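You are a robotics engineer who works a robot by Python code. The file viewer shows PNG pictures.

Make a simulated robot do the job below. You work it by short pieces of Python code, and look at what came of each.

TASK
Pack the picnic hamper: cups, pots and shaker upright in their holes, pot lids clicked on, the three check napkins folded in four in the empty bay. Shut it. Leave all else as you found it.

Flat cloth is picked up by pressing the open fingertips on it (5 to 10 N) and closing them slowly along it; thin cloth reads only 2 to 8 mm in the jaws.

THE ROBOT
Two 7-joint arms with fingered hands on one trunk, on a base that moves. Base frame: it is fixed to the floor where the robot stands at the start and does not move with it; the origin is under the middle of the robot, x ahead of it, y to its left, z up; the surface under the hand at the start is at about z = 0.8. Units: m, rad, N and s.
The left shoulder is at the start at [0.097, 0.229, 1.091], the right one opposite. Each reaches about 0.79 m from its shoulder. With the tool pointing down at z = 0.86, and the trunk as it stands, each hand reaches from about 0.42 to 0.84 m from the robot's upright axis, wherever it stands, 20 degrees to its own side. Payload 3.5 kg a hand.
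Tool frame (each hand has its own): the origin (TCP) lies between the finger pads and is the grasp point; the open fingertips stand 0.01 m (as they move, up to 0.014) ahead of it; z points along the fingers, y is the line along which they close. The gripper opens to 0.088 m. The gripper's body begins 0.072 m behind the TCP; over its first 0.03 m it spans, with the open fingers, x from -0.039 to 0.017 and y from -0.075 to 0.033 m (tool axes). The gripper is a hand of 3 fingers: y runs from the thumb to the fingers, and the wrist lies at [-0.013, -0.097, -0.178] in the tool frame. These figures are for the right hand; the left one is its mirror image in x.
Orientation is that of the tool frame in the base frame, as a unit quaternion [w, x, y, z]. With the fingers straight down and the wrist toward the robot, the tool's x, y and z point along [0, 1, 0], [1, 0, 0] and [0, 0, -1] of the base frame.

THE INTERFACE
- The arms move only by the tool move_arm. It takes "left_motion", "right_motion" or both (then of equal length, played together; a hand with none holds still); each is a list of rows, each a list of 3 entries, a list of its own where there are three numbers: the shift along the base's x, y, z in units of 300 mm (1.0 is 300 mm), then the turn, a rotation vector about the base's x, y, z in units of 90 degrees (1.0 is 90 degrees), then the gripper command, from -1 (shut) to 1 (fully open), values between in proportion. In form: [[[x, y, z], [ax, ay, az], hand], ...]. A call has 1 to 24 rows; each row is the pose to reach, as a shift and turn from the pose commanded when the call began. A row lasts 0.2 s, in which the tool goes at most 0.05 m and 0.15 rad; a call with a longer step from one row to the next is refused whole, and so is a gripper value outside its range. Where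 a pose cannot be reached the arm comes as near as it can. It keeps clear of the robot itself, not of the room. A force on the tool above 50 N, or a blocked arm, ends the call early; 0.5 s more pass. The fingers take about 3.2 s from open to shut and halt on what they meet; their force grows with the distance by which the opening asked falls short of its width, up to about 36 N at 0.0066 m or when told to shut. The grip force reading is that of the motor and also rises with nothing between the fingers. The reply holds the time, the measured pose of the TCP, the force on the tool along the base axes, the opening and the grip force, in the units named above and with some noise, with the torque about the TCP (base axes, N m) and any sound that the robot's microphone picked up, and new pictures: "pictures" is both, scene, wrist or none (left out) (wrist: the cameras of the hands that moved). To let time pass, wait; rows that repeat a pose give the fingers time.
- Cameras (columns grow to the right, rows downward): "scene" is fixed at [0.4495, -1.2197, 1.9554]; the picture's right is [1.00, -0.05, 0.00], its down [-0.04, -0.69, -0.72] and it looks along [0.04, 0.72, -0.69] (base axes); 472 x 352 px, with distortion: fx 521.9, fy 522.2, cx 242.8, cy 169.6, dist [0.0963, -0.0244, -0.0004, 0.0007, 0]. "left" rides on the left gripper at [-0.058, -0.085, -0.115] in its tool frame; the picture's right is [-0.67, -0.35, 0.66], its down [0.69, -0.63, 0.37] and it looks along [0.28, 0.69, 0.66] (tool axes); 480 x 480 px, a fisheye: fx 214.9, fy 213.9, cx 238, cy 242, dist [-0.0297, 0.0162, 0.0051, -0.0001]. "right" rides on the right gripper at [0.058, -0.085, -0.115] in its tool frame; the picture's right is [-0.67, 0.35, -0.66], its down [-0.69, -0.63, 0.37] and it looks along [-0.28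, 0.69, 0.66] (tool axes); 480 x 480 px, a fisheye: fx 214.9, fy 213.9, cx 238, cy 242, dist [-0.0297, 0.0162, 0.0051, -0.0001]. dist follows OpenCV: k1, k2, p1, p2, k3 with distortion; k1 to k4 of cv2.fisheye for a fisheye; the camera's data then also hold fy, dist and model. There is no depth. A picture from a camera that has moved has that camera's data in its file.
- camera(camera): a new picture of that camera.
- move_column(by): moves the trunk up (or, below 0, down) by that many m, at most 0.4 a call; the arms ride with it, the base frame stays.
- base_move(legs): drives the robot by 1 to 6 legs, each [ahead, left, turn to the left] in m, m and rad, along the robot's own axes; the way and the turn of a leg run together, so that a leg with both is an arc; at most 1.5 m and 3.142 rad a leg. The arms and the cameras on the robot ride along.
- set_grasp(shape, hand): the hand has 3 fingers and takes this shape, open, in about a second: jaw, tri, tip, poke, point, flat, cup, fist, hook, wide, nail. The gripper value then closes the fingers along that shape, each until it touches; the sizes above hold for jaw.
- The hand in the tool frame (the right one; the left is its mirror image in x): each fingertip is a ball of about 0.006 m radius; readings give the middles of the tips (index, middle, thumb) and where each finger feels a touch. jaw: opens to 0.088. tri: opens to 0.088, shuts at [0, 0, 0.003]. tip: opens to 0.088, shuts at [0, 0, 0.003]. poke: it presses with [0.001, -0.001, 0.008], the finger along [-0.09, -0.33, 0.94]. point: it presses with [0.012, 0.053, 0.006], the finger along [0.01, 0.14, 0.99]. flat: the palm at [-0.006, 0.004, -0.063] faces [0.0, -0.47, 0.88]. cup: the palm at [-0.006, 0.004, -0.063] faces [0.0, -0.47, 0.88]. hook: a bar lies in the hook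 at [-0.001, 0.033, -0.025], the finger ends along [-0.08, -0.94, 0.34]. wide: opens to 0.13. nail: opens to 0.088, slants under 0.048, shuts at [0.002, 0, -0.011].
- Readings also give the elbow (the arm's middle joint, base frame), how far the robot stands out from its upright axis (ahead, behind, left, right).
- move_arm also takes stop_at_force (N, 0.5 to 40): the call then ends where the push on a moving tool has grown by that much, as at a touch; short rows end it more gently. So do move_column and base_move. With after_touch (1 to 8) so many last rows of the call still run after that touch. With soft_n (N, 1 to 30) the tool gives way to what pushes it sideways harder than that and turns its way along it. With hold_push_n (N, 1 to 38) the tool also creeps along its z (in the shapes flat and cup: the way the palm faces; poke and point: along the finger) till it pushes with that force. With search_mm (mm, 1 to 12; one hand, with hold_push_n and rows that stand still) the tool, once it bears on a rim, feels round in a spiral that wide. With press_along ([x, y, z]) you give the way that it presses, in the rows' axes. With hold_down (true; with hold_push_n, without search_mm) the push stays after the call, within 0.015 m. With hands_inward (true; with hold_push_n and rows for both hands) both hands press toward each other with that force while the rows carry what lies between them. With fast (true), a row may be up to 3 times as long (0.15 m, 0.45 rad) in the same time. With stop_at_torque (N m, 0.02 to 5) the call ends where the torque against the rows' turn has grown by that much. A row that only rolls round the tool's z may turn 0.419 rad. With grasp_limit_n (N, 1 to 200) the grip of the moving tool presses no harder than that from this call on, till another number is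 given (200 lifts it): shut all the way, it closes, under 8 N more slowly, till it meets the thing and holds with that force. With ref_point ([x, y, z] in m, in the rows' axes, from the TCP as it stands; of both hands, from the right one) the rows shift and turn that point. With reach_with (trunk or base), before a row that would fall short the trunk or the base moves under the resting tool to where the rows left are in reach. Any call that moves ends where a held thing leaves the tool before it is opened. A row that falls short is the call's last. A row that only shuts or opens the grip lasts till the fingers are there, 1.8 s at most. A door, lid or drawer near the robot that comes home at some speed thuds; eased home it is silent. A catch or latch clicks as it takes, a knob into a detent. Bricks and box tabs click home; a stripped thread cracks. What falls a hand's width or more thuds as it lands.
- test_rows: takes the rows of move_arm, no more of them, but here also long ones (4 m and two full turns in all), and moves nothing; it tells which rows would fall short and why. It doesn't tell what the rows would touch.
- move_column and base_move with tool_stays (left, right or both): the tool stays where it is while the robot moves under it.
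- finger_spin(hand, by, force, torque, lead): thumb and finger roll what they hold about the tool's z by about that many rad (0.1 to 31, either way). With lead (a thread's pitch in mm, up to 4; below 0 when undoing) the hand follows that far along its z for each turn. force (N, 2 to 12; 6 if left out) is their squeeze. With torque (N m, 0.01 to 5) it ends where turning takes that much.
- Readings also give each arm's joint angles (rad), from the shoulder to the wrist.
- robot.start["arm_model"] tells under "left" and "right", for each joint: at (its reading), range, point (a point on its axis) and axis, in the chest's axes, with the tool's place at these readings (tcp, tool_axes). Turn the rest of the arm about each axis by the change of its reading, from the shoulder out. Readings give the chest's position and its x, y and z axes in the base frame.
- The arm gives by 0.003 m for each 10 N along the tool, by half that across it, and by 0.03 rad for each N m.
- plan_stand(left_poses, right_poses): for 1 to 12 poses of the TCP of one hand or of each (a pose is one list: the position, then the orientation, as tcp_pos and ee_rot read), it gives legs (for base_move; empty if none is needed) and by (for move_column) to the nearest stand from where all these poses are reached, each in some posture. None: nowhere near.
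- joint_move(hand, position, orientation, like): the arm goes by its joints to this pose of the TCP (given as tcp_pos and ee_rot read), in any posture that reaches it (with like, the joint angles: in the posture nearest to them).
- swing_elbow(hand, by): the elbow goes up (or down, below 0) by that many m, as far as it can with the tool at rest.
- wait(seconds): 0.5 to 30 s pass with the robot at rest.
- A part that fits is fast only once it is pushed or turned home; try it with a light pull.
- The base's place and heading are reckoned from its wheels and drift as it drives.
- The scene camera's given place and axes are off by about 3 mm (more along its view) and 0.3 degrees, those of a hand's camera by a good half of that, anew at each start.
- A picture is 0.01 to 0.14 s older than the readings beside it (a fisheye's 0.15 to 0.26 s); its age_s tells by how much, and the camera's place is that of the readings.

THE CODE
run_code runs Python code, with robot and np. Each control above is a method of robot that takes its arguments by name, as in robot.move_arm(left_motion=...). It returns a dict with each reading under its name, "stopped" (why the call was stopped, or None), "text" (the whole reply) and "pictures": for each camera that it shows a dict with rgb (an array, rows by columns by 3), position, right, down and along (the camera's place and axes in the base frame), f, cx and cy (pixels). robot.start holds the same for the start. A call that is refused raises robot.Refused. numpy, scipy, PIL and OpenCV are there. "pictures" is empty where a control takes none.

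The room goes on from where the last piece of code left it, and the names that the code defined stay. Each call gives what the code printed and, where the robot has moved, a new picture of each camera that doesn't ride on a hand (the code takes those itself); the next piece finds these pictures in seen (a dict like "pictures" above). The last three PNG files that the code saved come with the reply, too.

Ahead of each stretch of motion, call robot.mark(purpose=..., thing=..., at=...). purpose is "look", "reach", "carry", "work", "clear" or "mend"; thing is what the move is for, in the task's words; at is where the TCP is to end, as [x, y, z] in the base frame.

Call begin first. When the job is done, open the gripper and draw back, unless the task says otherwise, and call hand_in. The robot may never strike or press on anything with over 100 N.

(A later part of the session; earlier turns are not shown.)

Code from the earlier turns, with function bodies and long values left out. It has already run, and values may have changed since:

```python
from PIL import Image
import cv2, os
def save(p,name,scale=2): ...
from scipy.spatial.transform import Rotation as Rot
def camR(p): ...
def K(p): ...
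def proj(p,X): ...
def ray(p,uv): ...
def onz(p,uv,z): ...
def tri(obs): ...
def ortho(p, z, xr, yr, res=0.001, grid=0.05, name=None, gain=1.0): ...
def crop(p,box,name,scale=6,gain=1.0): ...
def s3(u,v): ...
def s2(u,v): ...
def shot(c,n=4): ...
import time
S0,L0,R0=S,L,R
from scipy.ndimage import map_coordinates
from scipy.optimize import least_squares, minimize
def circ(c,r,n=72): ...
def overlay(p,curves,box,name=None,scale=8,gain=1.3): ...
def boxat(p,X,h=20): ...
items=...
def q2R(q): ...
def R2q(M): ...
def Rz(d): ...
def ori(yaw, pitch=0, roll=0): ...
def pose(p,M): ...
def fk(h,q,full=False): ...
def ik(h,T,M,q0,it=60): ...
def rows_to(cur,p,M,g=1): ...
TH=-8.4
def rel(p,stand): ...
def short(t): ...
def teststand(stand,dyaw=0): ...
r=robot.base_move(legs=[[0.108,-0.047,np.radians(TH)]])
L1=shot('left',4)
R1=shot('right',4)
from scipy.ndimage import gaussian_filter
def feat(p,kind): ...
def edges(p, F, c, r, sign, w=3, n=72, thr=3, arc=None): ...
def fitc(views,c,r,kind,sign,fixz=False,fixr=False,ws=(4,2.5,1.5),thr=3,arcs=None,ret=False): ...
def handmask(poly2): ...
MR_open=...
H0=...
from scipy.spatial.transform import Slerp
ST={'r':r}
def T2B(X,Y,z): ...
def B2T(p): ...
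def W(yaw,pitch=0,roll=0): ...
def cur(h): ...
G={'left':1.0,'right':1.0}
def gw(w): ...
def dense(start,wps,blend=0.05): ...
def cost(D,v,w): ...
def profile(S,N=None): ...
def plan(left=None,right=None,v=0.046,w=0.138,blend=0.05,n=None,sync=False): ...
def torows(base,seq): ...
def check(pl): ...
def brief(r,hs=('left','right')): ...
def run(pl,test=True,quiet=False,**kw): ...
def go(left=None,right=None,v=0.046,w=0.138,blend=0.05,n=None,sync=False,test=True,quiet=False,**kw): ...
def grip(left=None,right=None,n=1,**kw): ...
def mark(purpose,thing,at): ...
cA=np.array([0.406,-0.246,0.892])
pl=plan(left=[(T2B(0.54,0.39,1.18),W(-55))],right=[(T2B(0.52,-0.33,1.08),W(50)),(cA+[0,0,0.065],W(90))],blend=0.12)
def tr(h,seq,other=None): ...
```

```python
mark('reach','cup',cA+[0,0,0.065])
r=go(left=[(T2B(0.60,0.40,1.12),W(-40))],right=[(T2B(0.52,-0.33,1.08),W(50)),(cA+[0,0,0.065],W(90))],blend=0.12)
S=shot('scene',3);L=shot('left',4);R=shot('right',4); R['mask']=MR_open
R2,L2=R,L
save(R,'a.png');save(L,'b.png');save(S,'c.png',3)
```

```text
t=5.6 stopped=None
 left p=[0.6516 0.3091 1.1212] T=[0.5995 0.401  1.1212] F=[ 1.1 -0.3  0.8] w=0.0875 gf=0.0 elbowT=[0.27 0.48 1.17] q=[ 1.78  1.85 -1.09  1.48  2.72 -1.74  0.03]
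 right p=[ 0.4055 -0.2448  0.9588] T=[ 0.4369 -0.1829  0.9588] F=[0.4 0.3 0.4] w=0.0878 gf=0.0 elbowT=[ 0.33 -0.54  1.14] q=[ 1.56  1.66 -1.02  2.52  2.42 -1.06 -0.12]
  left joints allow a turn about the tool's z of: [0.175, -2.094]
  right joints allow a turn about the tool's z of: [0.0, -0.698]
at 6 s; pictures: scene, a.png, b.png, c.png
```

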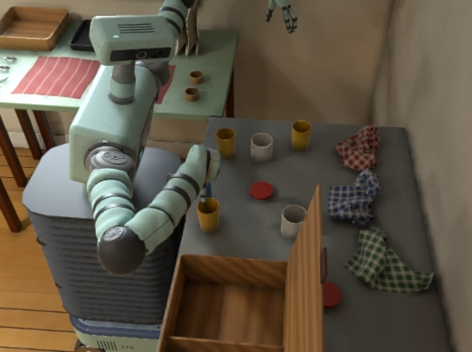

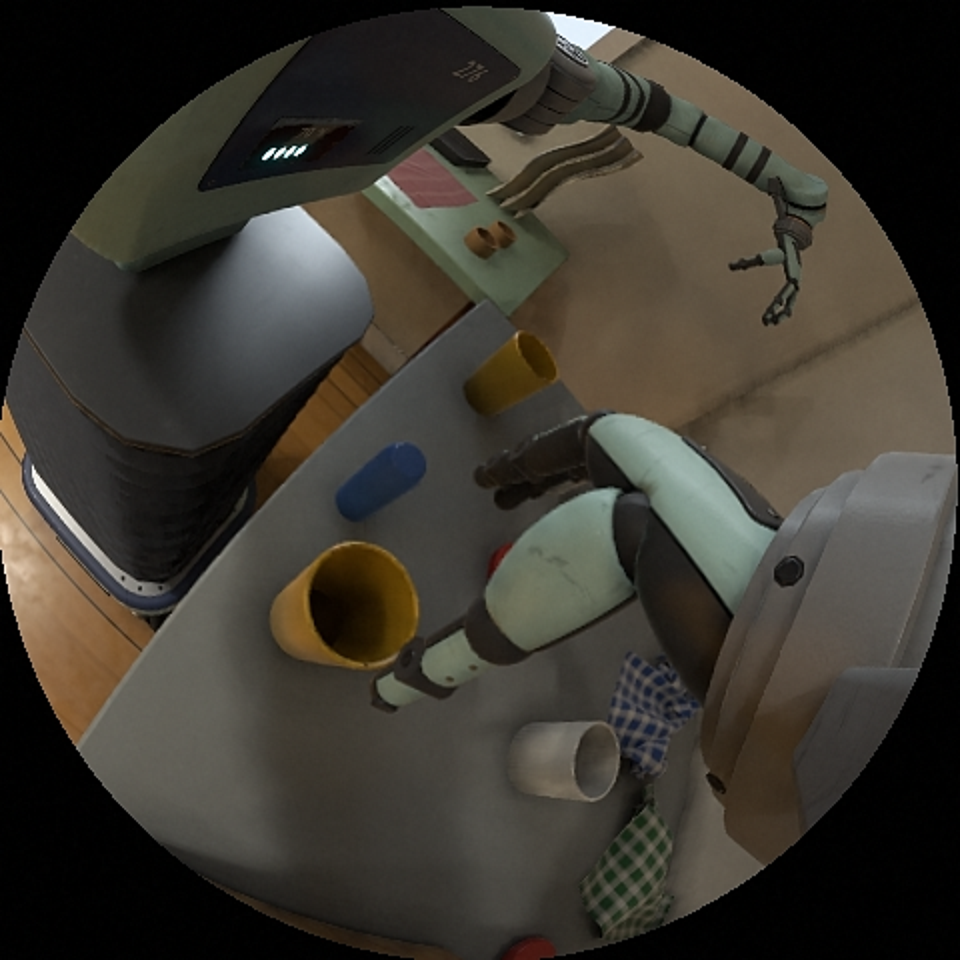

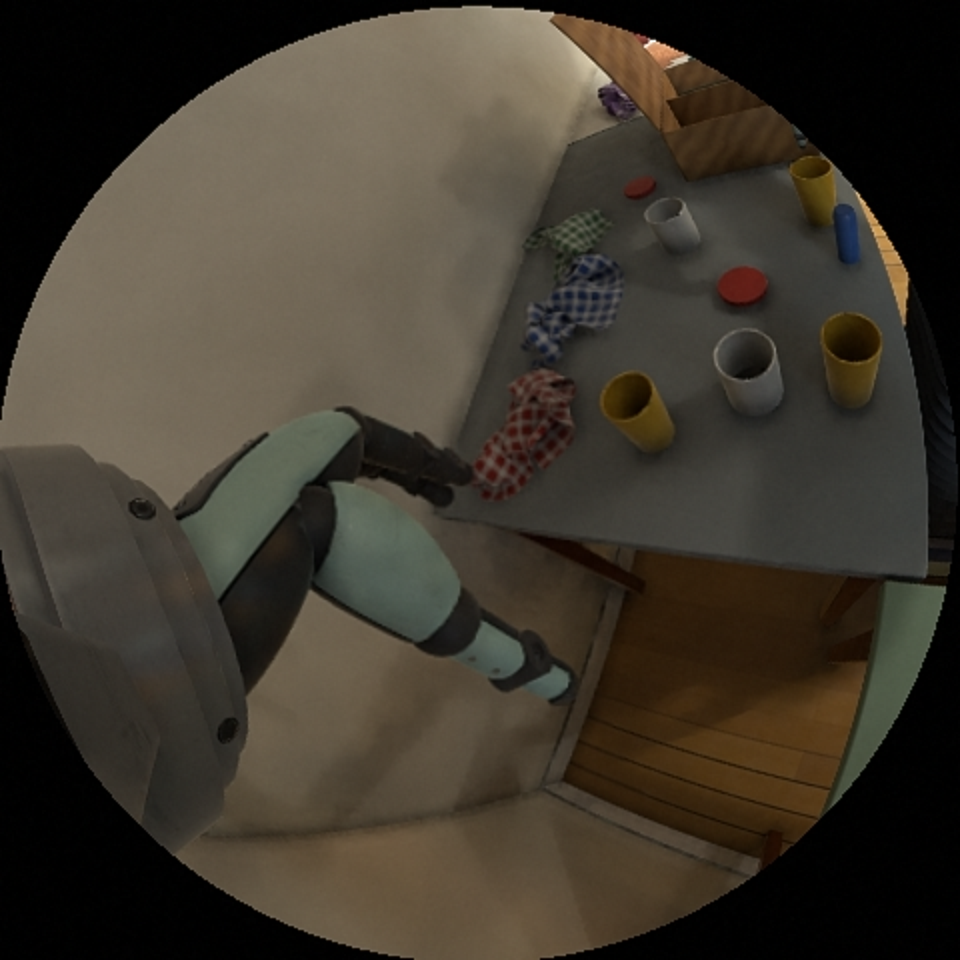

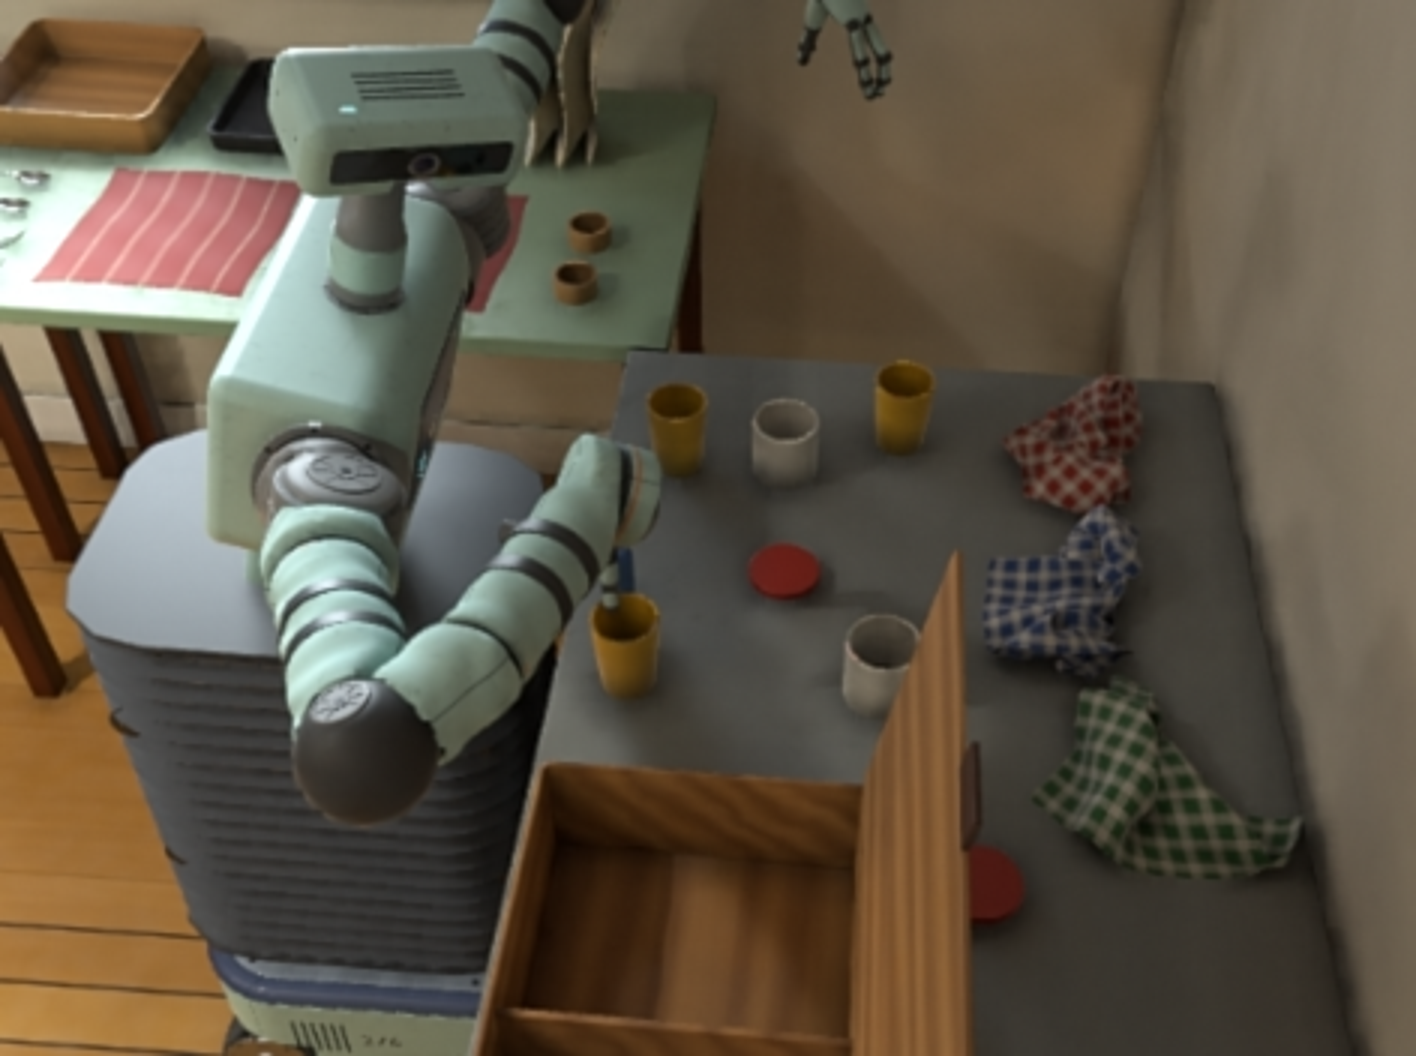

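```python
ML_open=np.roll(MR_open[:,::-1],-3,axis=1).copy(); ML_open[:,-4:]=False
yy,xx=np.mgrid[:480,:480]; RIM=np.hypot(xx-238,yy-242)>233
MR_open|=RIM; ML_open|=RIM
CAL={'left':np.zeros(6),'right':np.zeros(6),'scene':np.zeros(6)}
def cal(p,cam=None,d=None,odo=None):
    cam=cam or p['cam']; d=CAL[cam] if d is None else d
    raw=p.get('raw',p); q=dict(p); q['raw']=raw; q['cam']=cam
    A=camR(raw); U,_,Vt=np.linalg.svd(A); A=U@Vt
    pos=raw['position']+A.T@d[:3]; A=Rot.from_rotvec(d[3:]).as_matrix()@A
    if odo is not None:
        Q=Rz(np.degrees(odo[2])); pos=Q@pos+[odo[0],odo[1],0]; A=A@Q.T
    q['position']=pos; q['right'],q['down'],q['along']=A
    return q
def conepts(x,y,z0,z1,r0,r1,n=48):
    return np.vstack([circ([x,y,z0+(z1-z0)*t],r0+(r1-r0)*t,n) for t in (0,0.5,1)])
def hulledges(p,F,X,sign=-1,w=3,thr=4,step=1.5):
    uv=proj(p,X)
    if uv.min()<-500: return np.zeros((0,2)),np.zeros((0,2))
    h=cv2.convexHull(uv.astype(np.float32))[:,0].astype(float); h=np.vstack([h,h[:1]])
    s=np.r_[0,np.cumsum(np.linalg.norm(np.diff(h,axis=0),axis=1))]; t=np.arange(0,s[-1],step)
    f=lambda t:np.c_[np.interp(t%s[-1],s,h[:,0]),np.interp(t%s[-1],s,h[:,1])]
    e=f(t); tg=f(t+0.7)-f(t-0.7); nr=np.c_[tg[:,1],-tg[:,0]]; nr/=np.linalg.norm(nr,axis=1)[:,None]; nr*=np.sign((nr*(e-h.mean(0))).sum(1))[:,None]
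    ss=np.arange(-w-.5,w+.51,0.125); Q=e[:,None]+nr[:,None]*ss[None,:,None]
    V=map_coordinates(F,[Q[...,1],Q[...,0]],order=3,mode='nearest'); Gd=V[:,8:]-V[:,:-8]; Gd=np.abs(Gd) if sign==0 else sign*Gd; ss=ss[4:-4]
    i=Gd.argmax(1); H_,W_=F.shape; ok=(Gd.max(1)>thr)&(i>0)&(i<len(ss)-1)&(e[:,0]>2)&(e[:,1]>2)&(e[:,0]<W_-3)&(e[:,1]<H_-3)
    if 'mask' in p: ok&=~p['mask'][np.clip(e[:,1].round().astype(int),0,H_-1),np.clip(e[:,0].round().astype(int),0,W_-1)]
    return (e+nr*ss[i][:,None])[ok],nr[ok]
def supres(p,X,e,nr): 
    uv=proj(p,X); return (nr@uv.T).max(1)-(nr*e).sum(1)
VIEWS=[]
def addview(p,cam,pre=False,mask=None,skip=()):
    p['cam']=cam; p['pre']=pre; p['skip']=skip
    if cam!='scene': p['mask']=mask if mask is not None else (MR_open if cam=='right' else ML_open)
    VIEWS.append(p)
addview(S0,'scene',skip=('shaker','pot2','lid2'));addview(L0,'left',True);addview(R0,'right',True,skip=('lid2',));addview(L1,'left');addview(R1,'right');addview(L2,'left');addview(R2,'right')
OBJ={k:list(v[0][:2]) for k,v in items.items()}; OBJ['lid2']=[0.70,-0.492]
SH=dict(zt=0.802,cup_h=0.09,cup_r0=0.024,cup_r1=0.030,pot_h=0.07,pot_r=0.034,sh_h=0.078,sh_r=0.014,lid_z0=0.006,lid_z1=0.013,lid_r=0.036)
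ODO=np.zeros(3)
def model(k,xy,sh):
    z=sh['zt']
    if k.startswith('cup'): return conepts(*xy,z,z+sh['cup_h'],sh['cup_r0'],sh['cup_r1']),'yellow'
    if k.startswith('pot'): return conepts(*xy,z,z+sh['pot_h'],sh['pot_r'],sh['pot_r']),'grey'
    if k=='shaker': return conepts(*xy,z,z+sh['sh_h'],sh['sh_r'],sh['sh_r']),'blue'
    return conepts(*xy,z+sh['lid_z0'],z+sh['lid_z1'],sh['lid_r'],sh['lid_r']),'red'
def BA(ws=(4,2.5,1.5)):
    global ODO
    ok=list(OBJ); sk=list(SH)
    def unpack(v):
        c={'left':v[0:6],'right':v[6:12],'scene':v[12:18]}; o=v[18:21]
        ob={k:v[21+2*i:23+2*i] for i,k in enumerate(ok)}; sh=dict(zip(sk,v[21+2*len(ok):])); return c,o,ob,sh
    v0=np.r_[CAL['left'],CAL['right'],CAL['scene'],ODO,np.ravel([OBJ[k] for k in ok]),[SH[k] for k in sk]]; vi=v0.copy()
    for w in ws:
        c,o,ob,sh=unpack(v0); obs=[]
        for p in VIEWS:
            q=cal(p,d=c[p['cam']],odo=o if p['pre'] else None); l=[]
            for k in ok:
                if k in p['skip']: continue
                X,kind=model(k,ob[k],sh); e,nr=hulledges(q,feat(p,kind),X,w=w,thr=5)
                if len(e)>12: l.append((k,e,nr))
            obs.append(l)
        def res(v):
            c,o,ob,sh=unpack(v); out=[]; Xs={k:model(k,ob[k],sh)[0] for k in ok}
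            for p,l in zip(VIEWS,obs):
                q=cal(p,d=c[p['cam']],odo=o if p['pre'] else None)
                for k,e,nr in l: out.append(supres(q,Xs[k],e,nr)*0.5)
            pr=np.r_[[.0015]*3,[.003]*3,[.0015]*3,[.003]*3,[.004]*3,[.006]*3,.002,.002,.003]
            return np.r_[np.concatenate(out),v[:21]/pr*0.3,(v[21:]-vi[21:])*10]
        s=least_squares(res,v0,loss='soft_l1',f_scale=0.2,x_scale=0.001,max_nfev=15); v0=s.x
    c,o,ob,sh=unpack(v0); CAL.update(c); ODO=o; OBJ.update(ob); SH.update(sh)
    print('med px',np.median(abs(s.fun))*2,len(s.fun))
    for k in c: print(k,(c[k][:3]*1000).round(1),np.degrees(c[k][3:]).round(2))
    print('odo',o.round(4)); print({k:v.round(4) for k,v in ob.items()}); print({k:round(v,4) for k,v in sh.items()})
t=time.time();BA();print(time.time()-t)
def showBA(views,keys,name):
    rows=[]
    for p in views:
        q=cal(p,odo=ODO if p['pre'] else None); row=[]
        for k in keys:
            X=model(k,OBJ[k],SH)[0]; uv=proj(q,X); hh=int(np.clip(np.ptp(uv,axis=0).max()*0.65,14,70))
            im=overlay(q,[X[:48:2],X[96::2]],boxat(q,X.mean(0),hh),scale=max(2,int(120/hh))); row.append(cv2.resize(im,(220,220)))
        rows.append(np.hstack(row))
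    Image.fromarray(np.vstack(rows)).save(name)
showBA([S0,R0,R1,L2,R2],['cupA','cupB','pot2','shaker','lid1'],'a.png')
```

```text
med px 0.13934033357323017 2492
left [ 1.4 -0.8  0.3] [-0.16 -0.38 -0.08]
right [ 0.9 -1.4  0.8] [ 0.18 -0.14 -0.2 ]
scene [ 0.4 -4.7  0.6] [ 0.35 -0.05 -0.42]
odo [-0.      0.0013 -0.0003]
{'cupA': array([ 0.4056, -0.2478]), 'cupB': array([0.464 , 0.0561]), 'cupC': array([0.7096, 0.0763]), 'pot1': array([0.5789, 0.0391]), 'pot2': array([ 0.6418, -0.2761]), 'shaker': array([ 0.3978, -0.1491]), 'lid1': array([ 0.5645, -0.1251]), 'lid2': array([ 0.6966, -0.4948])}
{'zt': np.float64(0.8043), 'cup_h': np.float64(0.0851), 'cup_r0': np.float64(0.0253), 'cup_r1': np.float64(0.0319), 'pot_h': np.float64(0.0676), 'pot_r': np.float64(0.0349), 'sh_h': np.float64(0.0727), 'sh_r': np.float64(0.0153), 'lid_z0': np.float64(0.0055), 'lid_z1': np.float64(0.012), 'lid_r': np.float64(0.0351)}
3.8539016246795654
at 6 s; pictures: a.png
```

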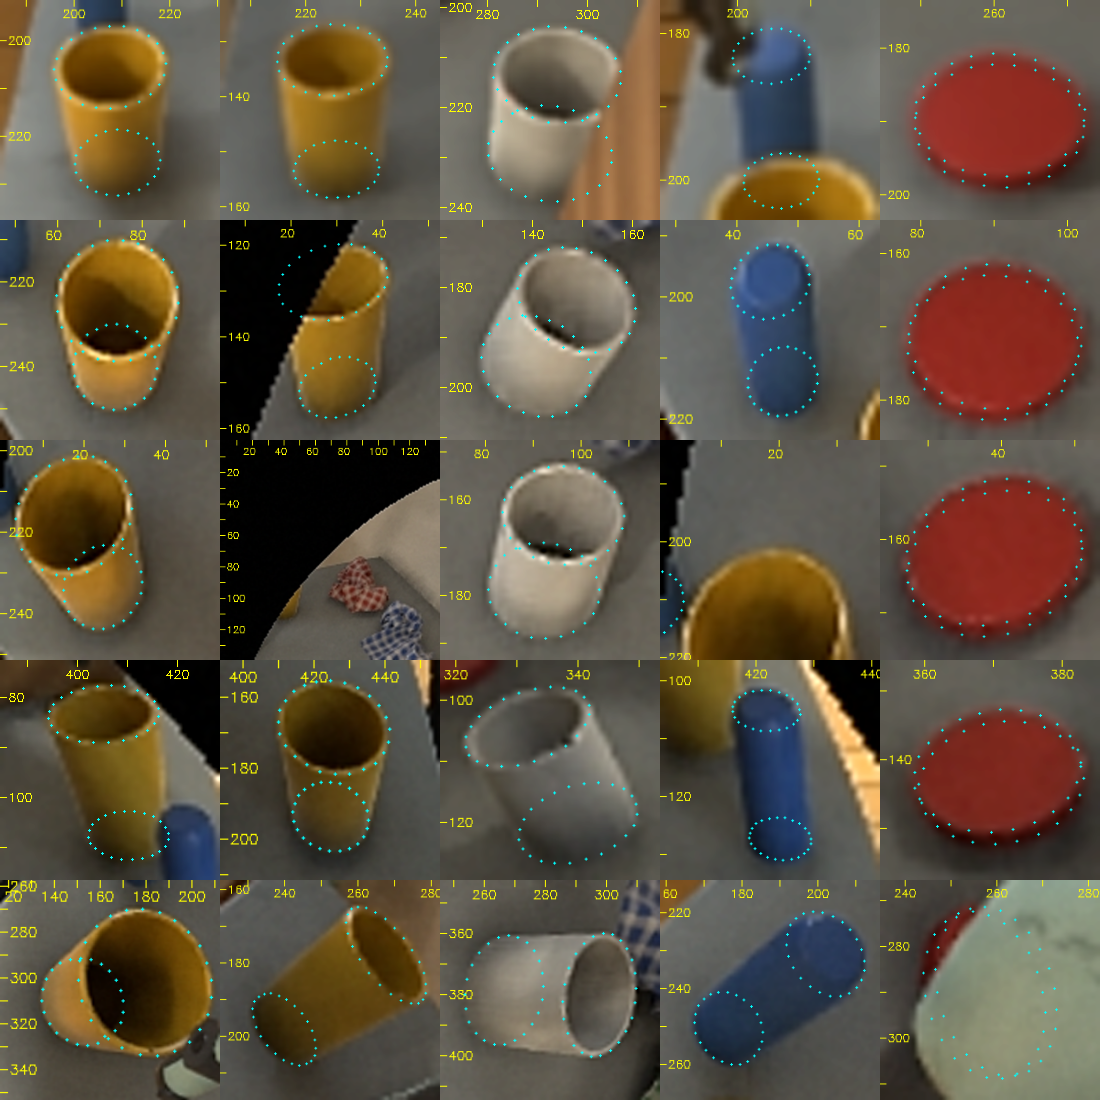

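```python
def tcp_for(c,M,off=(-0.0015,0,0)): return np.array(c,float)-M@np.array(off)
M=W(97); p=tcp_for([*OBJ['cupA'],0.873],M)
mark('reach','cup',p)
pl=plan(right=[(p+[0,0,0.04],M),(p,M,gw(0.082))],v=0.03,blend=0.02)
print(check(pl))
r=run(pl)
r=grip(right=-1,grasp_limit_n=10)
print(r['right_fingertips'])
R=shot('right',3); save(R,'a.png')
```

```text
[]
t=7.0 stopped=None
 right p=[ 0.4043 -0.248   0.8727] T=[ 0.4362 -0.1863  0.8727] F=[ 0.6 -0.5 -0.1] w=0.0808 gf=0.0 elbowT=[ 0.35 -0.54  1.1 ] q=[ 1.28  1.55 -1.07  2.51  2.14 -0.97 -0.3 ]
  right joints allow a turn about the tool's z of: [0.0, -3.316]
t=9.1 stopped=None
 right p=[ 0.4043 -0.2477  0.8724] T=[ 0.4361 -0.186   0.8724] F=[ 0.5 -0.4  0.2] w=0.0542 gf=9.5 elbowT=[ 0.35 -0.54  1.1 ] q=[ 1.28  1.55 -1.07  2.51  2.14 -0.97 -0.3 ]
  left_mean force: [0.89, -0.46, 0.63]
  right_mean force: [0.57, -0.46, 0.13]
  right_touch: [[0.0053, 0.0271, 0.0029], [-0.0083, 0.0289, 0.003], [0.0003, -0.0306, 0.0016]]
  right joints allow a turn about the tool's z of: [0.0, -3.316]
[[0.0041, 0.0314, 0.003], [-0.0085, 0.0333, 0.0021], [-0.0005, -0.0348, 0.0024]]
at 9 s; pictures: scene, a.png
```

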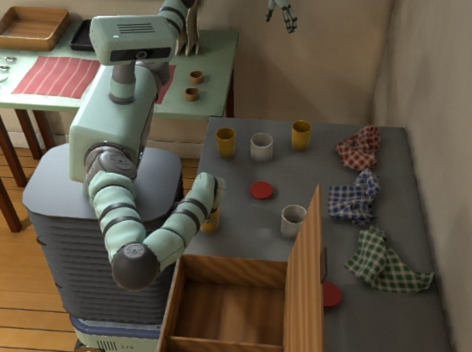

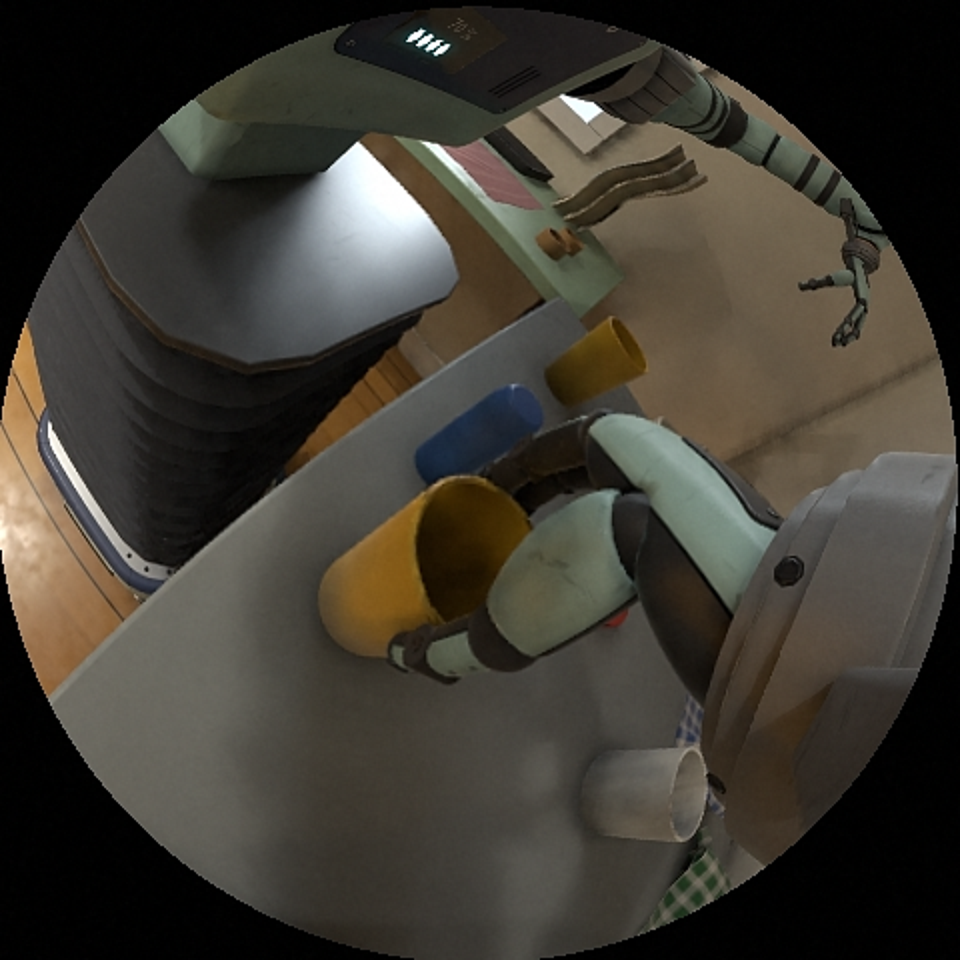

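```python
cR0=cal(R0,odo=ODO);cR1=cal(R1);cS=cal(S0);cL1=cal(L1);cL2=cal(L2)
def line(a,b,n=40): return np.array([T2B(*(np.array(a)+(np.array(b)-np.array(a))*t)) for t in np.linspace(0,1,n)])
for nm,o in [('near-left',[(cR0,s2(226,628)),(cR1,s2(123,597)),(cS,s3(541,762))]),('near-right',[(cR0,s2(513,840)),(cR1,s2(468,824))]),('far-left',[(cR0,s2(402,468)),(cR1,s2(299,415)),(cS,s3(863,785)),(cL1,s2(808,361)),(cL2,s2(664,128))]),('lidtop-left',[(cR0,s2(588,329)),(cR1,s2(468,225)),(cS,s3(958,550)),(cL1,s2(723,168)),(cL2,s2(550,18))]),('div back',[(cR1,s2(417,553)),(cL1,s2(885,280)),(cL2,s2(667,99))]),('div front',[(cR0,(195.5,377)),(cR1,s2(310,738)),(cS,s3(500,1012))])]:
    X,e=tri(o); print(nm,B2T(X).round(4),e)
HOLE={}
for k,(x,y,rr) in H0.items():
    v=[cR0,cR1] if k not in('c3','s') else [cR1] if k=='c3' else [cR0]
    c,r_,i=fitc(v,[x,y,0.839],rr,'green',+1,fixz=len(v)==1); print(k,B2T(c).round(4),round(r_,4),i); HOLE[k]=c
HB=dict(X0=0.39,X1=0.658,Y0=-0.371,Y1=-0.795,z=0.912,Yd=-0.597,zd=0.89)
def hamperlines(h=HB):
    c=[(h['X0'],h['Y0'],h['z']),(h['X1'],h['Y0'],h['z']),(h['X1'],h['Y1'],h['z']),(h['X0'],h['Y1'],h['z'])]
    return [line(c[i],c[(i+1)%4]) for i in range(4)]+[line((h['X0'],h['Yd'],h['zd']),(h['X1'],h['Yd'],h['zd']))]+[line((h['X0'],h['Y0'],0.803),(h['X1'],h['Y0'],0.803))]
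overlay(cR0,hamperlines(),(100,220,330,440),'a.png',5,1.6);overlay(cR1,hamperlines(),(50,195,280,420),'b.png',5,1.6);overlay(cS,hamperlines(),(140,230,340,352),'c.png',5,1.2);
```

```text
near-left [ 0.3925 -0.3707  0.9088] [0.0078, 0.0054, 0.0037]
near-right [ 0.3932 -0.7987  0.912 ] [0.0017, 0.0017]
far-left [ 0.6579 -0.3758  0.9243] [0.0013, 0.0037, 0.0034, 0.0017, 0.006]
lidtop-left [ 0.7082 -0.3714  1.1881] [0.0012, 0.0009, 0.0018, 0.0007, 0.0011]
div back [ 0.652  -0.5827  0.905 ] [0.0014, 0.0006, 0.0013]
div front [ 0.4033 -0.5838  0.9019] [0.0017, 0.0015, 0.0004]
c1 [ 0.4424 -0.6419  0.8341] 0.0287 {'n': [47, 60], 'inl': 95, 'med': 0.24}
c2 [ 0.5267 -0.6398  0.8378] 0.0277 {'n': [34, 28], 'inl': 52, 'med': 0.16}
c3 [ 0.6109 -0.6421  0.839 ] 0.0269 {'n': [53], 'inl': 36, 'med': 0.16}
p1 [ 0.4487 -0.7393  0.8364] 0.0342 {'n': [61, 67], 'inl': 85, 'med': 0.3}
p2 [ 0.5484 -0.7411  0.8354] 0.0351 {'n': [72, 30], 'inl': 58, 'med': 0.4}
s [ 0.6219 -0.7387  0.839 ] 0.0143 {'n': [72], 'inl': 66, 'med': 0.32}
at 9 s; pictures: a.png, b.png, c.png
```

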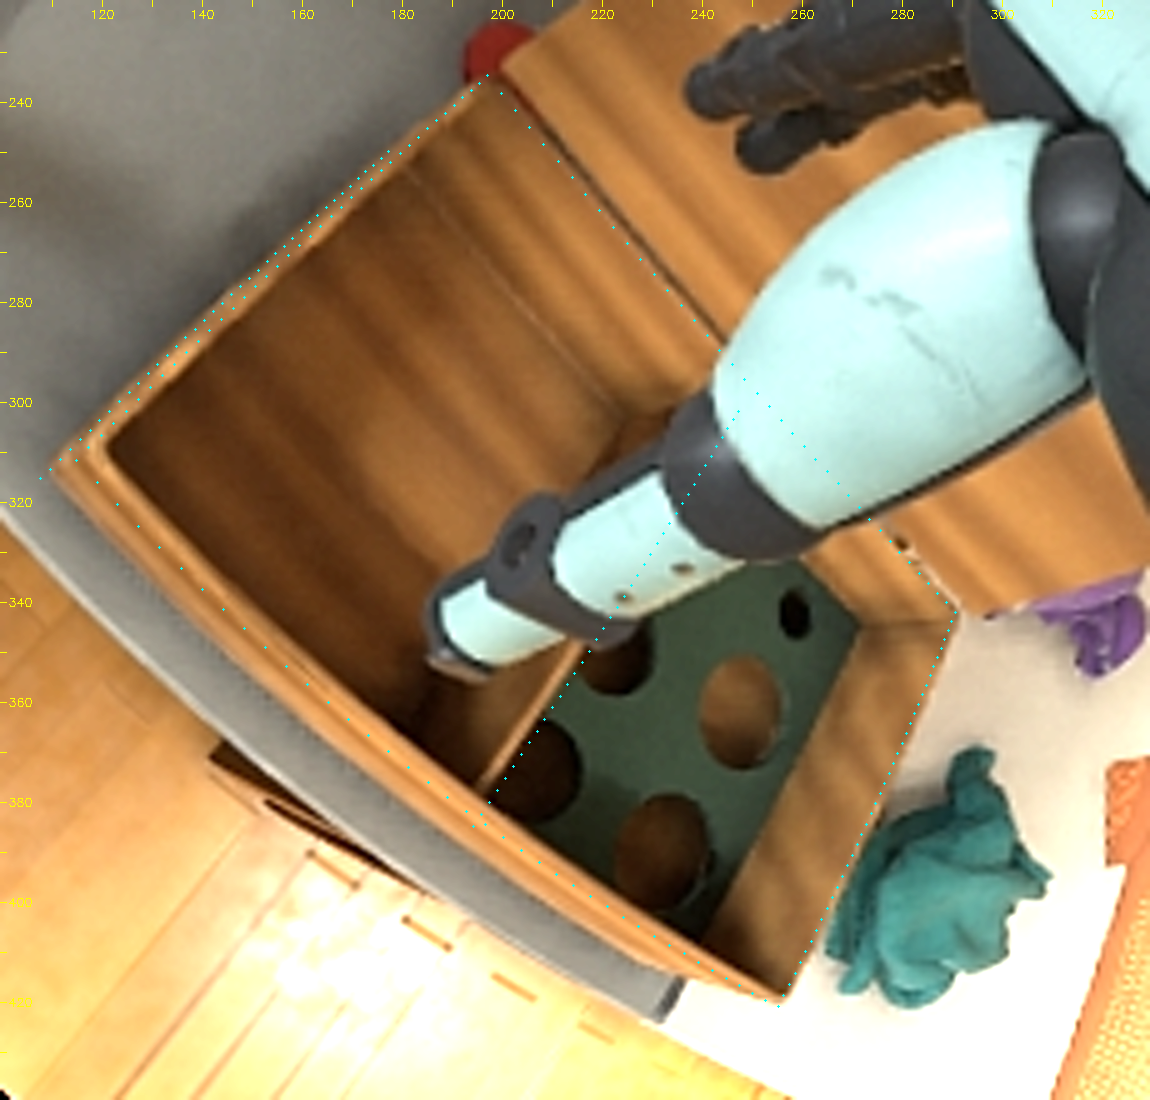

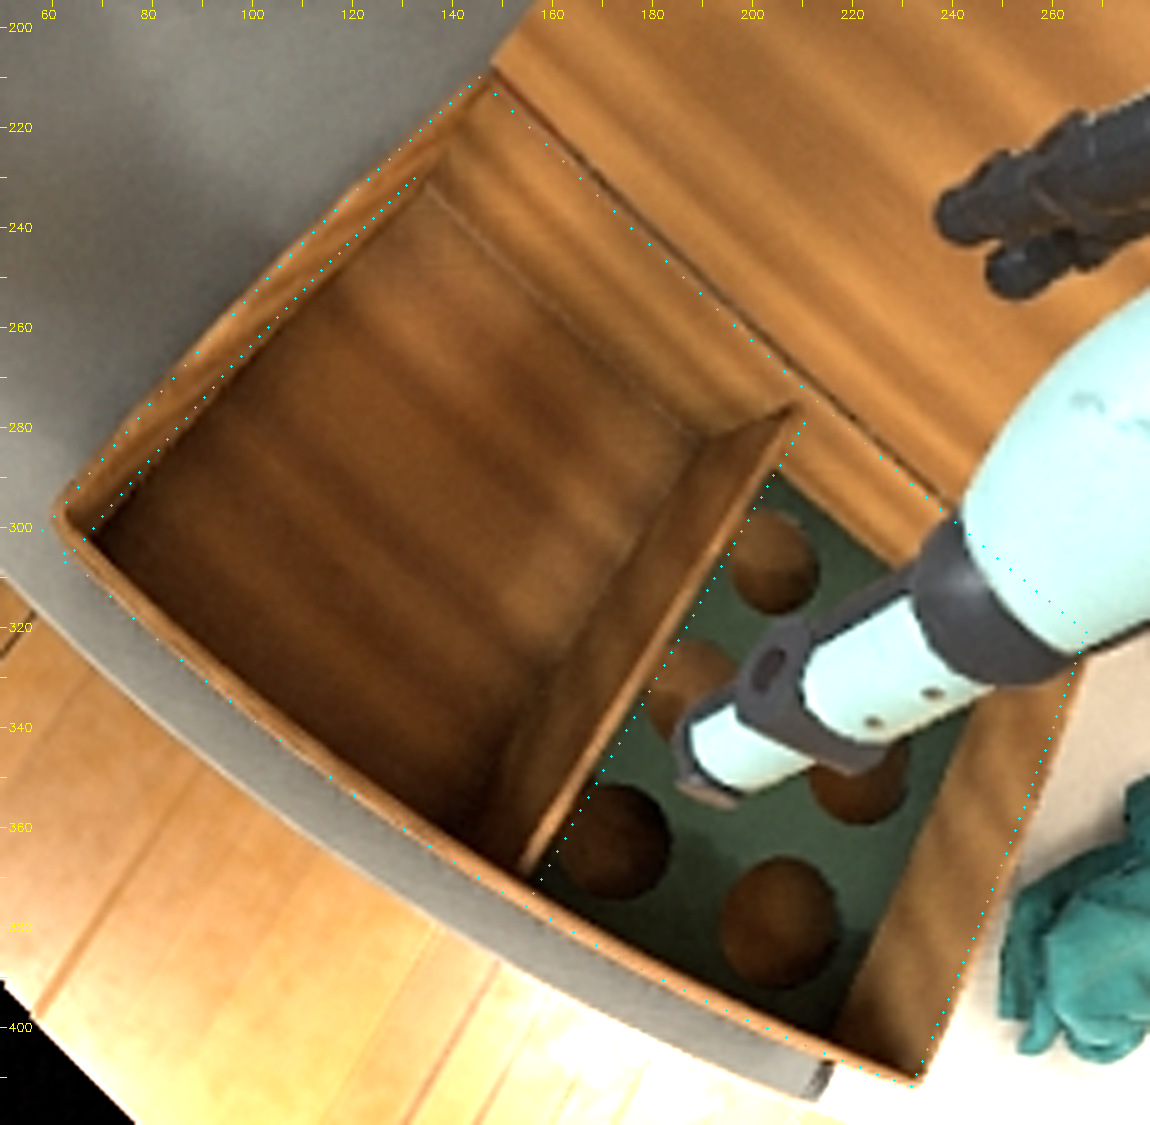

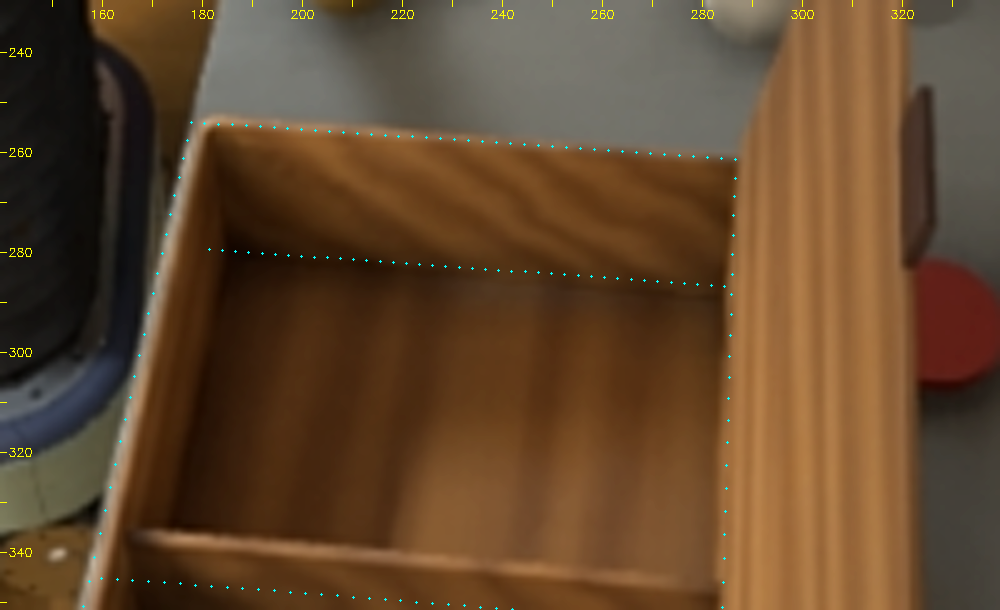

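```python
HB=dict(X0=0.396,X1=0.66,Y0=-0.371,Y1=-0.795,z=0.918,Yd=-0.583,zd=0.904)
p0,M0=cur('right')
Mh=W(-60); ph=tcp_for([*HOLE['c3'][:2],0.975],Mh,(-0.0015,-0.001,0))
pl=plan(right=[(p0+[0,0,0.05],M0),(T2B(0.49,-0.24,1.03),W(70)),(T2B(0.56,-0.45,1.04),W(5)),(ph+[-0.005,0,0.055],W(-55)),(ph,Mh)],blend=[0.03,0.08,0.1,0.03])
print(len(pl['right']),check(pl))
print(np.array([B2T(p) for p,_,_ in pl['right']]).round(3))
```

```text
24 []
[[ 0.436 -0.186  0.89 ]
 [ 0.44  -0.189  0.924]
 [ 0.452 -0.202  0.954]
 [ 0.467 -0.217  0.984]
 [ 0.482 -0.238  1.008]
 [ 0.494 -0.26   1.022]
 [ 0.502 -0.279  1.028]
 [ 0.51  -0.301  1.032]
 [ 0.518 -0.325  1.034]
 [ 0.526 -0.349  1.035]
 [ 0.535 -0.374  1.036]
 [ 0.542 -0.399  1.037]
 [ 0.55  -0.423  1.037]
 [ 0.557 -0.447  1.038]
 [ 0.564 -0.471  1.037]
 [ 0.571 -0.496  1.037]
 [ 0.577 -0.52   1.036]
 [ 0.583 -0.545  1.035]
 [ 0.589 -0.569  1.034]
 [ 0.595 -0.593  1.033]
 [ 0.602 -0.618  1.031]
 [ 0.606 -0.635  1.024]
 [ 0.611 -0.642  0.993]
 [ 0.613 -0.642  0.975]]
at 9 s; pictures: scene
```

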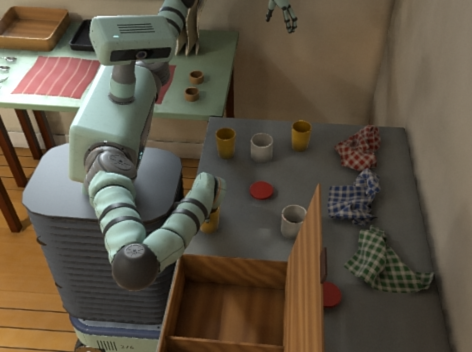

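```python
ph[2]=0.94
mark('carry','cup',[ph[0],ph[1],0.88])
r=go(right=[(p0+[0,0,0.05],M0),(T2B(0.49,-0.24,1.025),W(70)),(T2B(0.56,-0.45,1.03),W(0)),(ph+[-0.004,0,0.08],W(-60)),(ph,Mh)],blend=[0.03,0.08,0.1,0.035],w=0.146)
R=cal(shot('right',4),'right'); R3=R
overlay(R,[circ([*HOLE[k][:2],0.836],rr,48) for k,rr in (('c1',.0285),('c2',.0285),('c3',.0285),('p1',.036),('p2',.036),('s',.016))],(60,140,360,440),'a.png',4,1.6);
```

```text
t=15.0 stopped=None
 right p=[ 0.5119 -0.7248  0.9404] T=[ 0.6123 -0.6422  0.9404] F=[ 0.3 -0.1 -0.1] w=0.0536 gf=9.8 elbowT=[ 0.26 -0.56  1.15] q=[ 1.02  1.89 -0.88  1.62  1.66 -1.42  1.69]
  right_touch: [[0.0057, 0.0283, 0.0035], [-0.0084, 0.029, 0.0025], [0.0012, -0.0306, 0.0017]]
  right joints allow a turn about the tool's z of: [1.047, -2.094]
at 15 s; pictures: scene, a.png
```

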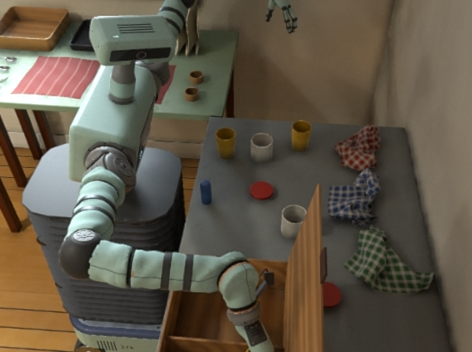

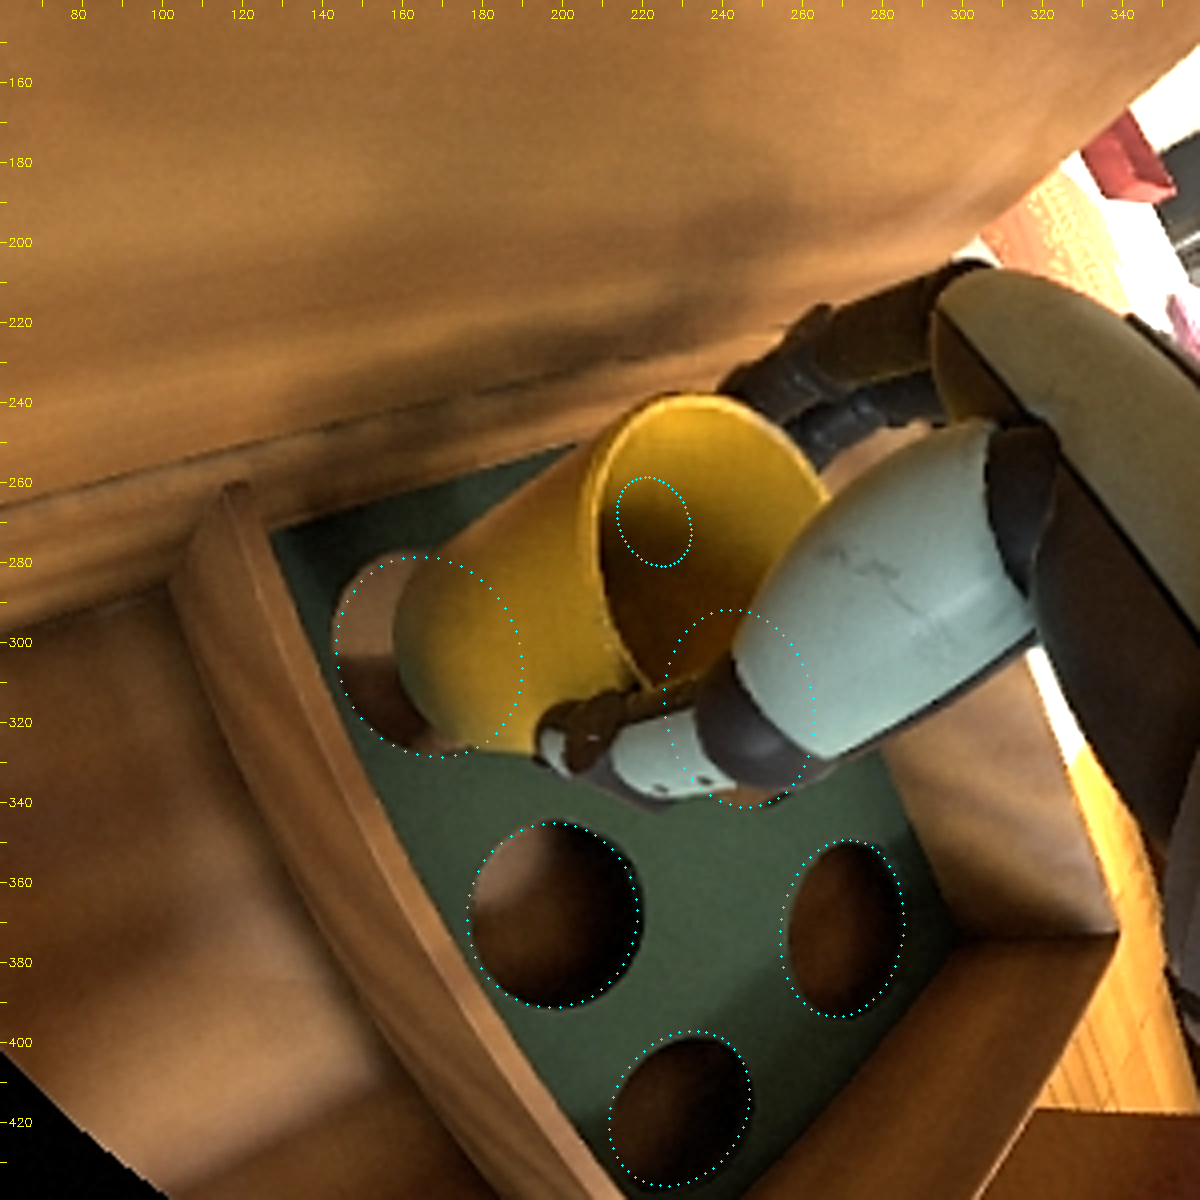

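```python
MR_hold=handmask([(474,470),(520,436),(600,406),(690,435),(780,510),(880,452),(959,452),(959,959),(770,870),(700,790),(690,740),(636,605),(530,658),(500,674),(445,686),(400,672),(384,660),(386,634),(415,622),(465,612),(490,570),(530,525),(500,510)])|RIM
def fitobj(views,k,c,tilt=False,zfree=False,kind=None,ws=(5,3,1.5),sign=-1,thr=5):
    # c: bottom centre
    X0,kd=model(k,[0,0],dict(SH,zt=0.0)); kind=kind or kd; v=np.r_[c,0,0.]; c=np.array(c,float)
    def pts(v): return X0@Rot.from_rotvec([v[3],v[4],0]).as_matrix().T+v[:3]
    for w in ws:
        E=[hulledges(p,feat(p,kind),pts(v),sign=sign,w=w,thr=thr) for p in views]
        f=lambda v: np.r_[np.concatenate([supres(p,pts(v),e,nr) for p,(e,nr) in zip(views,E)]),(v[2]-c[2])*(30 if zfree else 1e4),v[3:]*(3 if tilt else 1e4)]
        s=least_squares(f,v,loss='cauchy',f_scale=0.4,x_scale=0.001); v=s.x
    return v,pts(v),dict(n=[len(e) for e,_ in E],med=round(float(np.median(abs(s.fun))),2))
R['mask']=MR_hold
p,M=cur('right')
v,X,i=fitobj([R],'cupA',[p[0],p[1],p[2]-0.069],tilt=True); print(B2T(v[:3]).round(4),np.degrees(v[3:]),i)
overlay(R,[X],(140,220,300,350),'a.png',6,1.4)
for k,rr in (('c1',.0285),('c2',.0285),('p1',.036)):
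    c,r_,i=fitc([cR0,cR1,R],[*HOLE[k][:2],0.836],rr,'green',+1); print(k,B2T(c).round(4),round(r_,4),i)
c,r_,i=fitc([cR1,R],[*HOLE['c3'][:2],0.836],0.029,'green',+1,fixz=True,fixr=True); print(B2T(c).round(4),i)
```

```text
[ 0.6098 -0.6397  0.8714] [ 2.89985857 -2.15198143] {'n': [33], 'med': 0.1}
c1 [ 0.4416 -0.6399  0.8383] 0.0285 {'n': [47, 59, 65], 'inl': 135, 'med': 0.24}
c2 [ 0.5269 -0.6402  0.8387] 0.0287 {'n': [34, 28, 72], 'inl': 96, 'med': 0.28}
p1 [ 0.4486 -0.7389  0.8373] 0.034 {'n': [61, 64, 63], 'inl': 117, 'med': 0.39}
[ 0.6119 -0.6423  0.836 ] {'n': [48, 39], 'inl': 48, 'med': 0.42}
at 15 s; pictures: a.png
```

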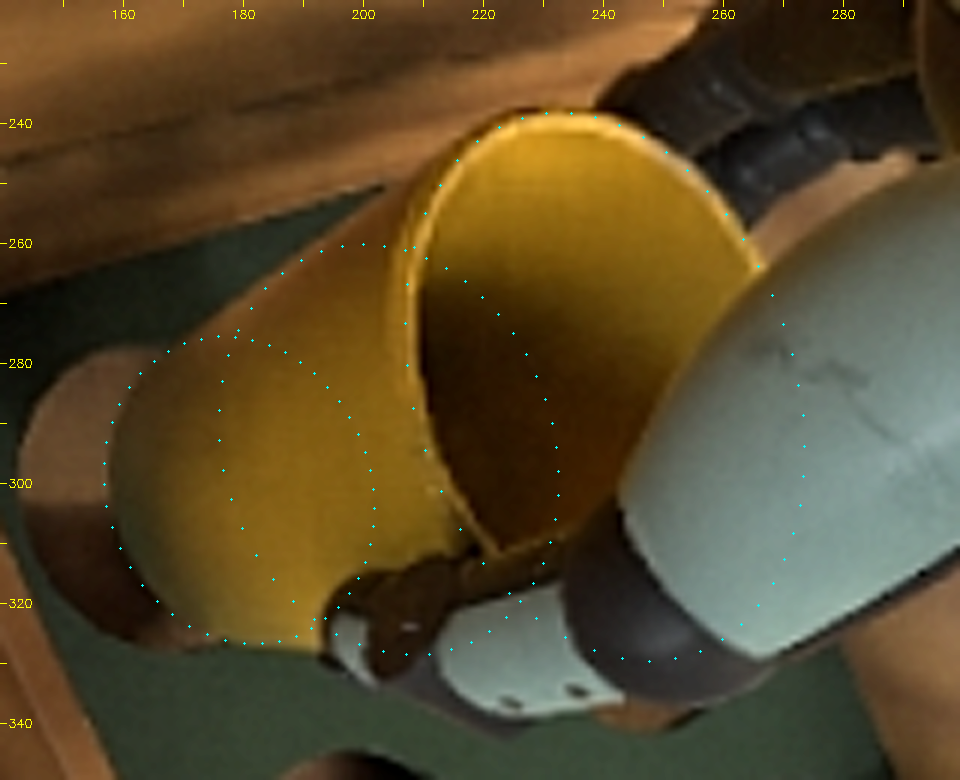

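```python
p,M=cur('right')
tgt=T2B(0.613,-0.6425,0.872)
r=go(right=[(tgt+[0,0,0.045],Mh),(tgt,Mh)],v=0.008,blend=0.01,stop_at_force=5)
R=cal(shot('right',3),'right'); crop(R,(100,180,340,420),'a.png',4,1.6);
```

```text
t=18.5 stopped=stopped in row 11 (right hand): the force on the tool changed by as much as was asked; the commanded pose now lies on the row's line, as far along as the tool got
 right p=[ 0.5131 -0.7251  0.8787] T=[ 0.6135 -0.6424  0.8787] F=[0.9 2.  0.6] w=0.0546 gf=10.3 elbowT=[ 0.27 -0.56  1.13] q=[ 0.92  1.83 -0.93  1.63  1.52 -1.29  1.76]
  right_touch: [[0.0051, 0.0281, 0.0029], [-0.0064, 0.0283, 0.0029], [0.0017, -0.0323, 0.0015]]
  right joints allow a turn about the tool's z of: [1.047, -0.698]
  stopped in row 11 (right hand): the force on the tool changed by as much as was asked; the commanded pose now lies on the row's line, as far along as the tool got
at 18 s; pictures: scene, a.png
```

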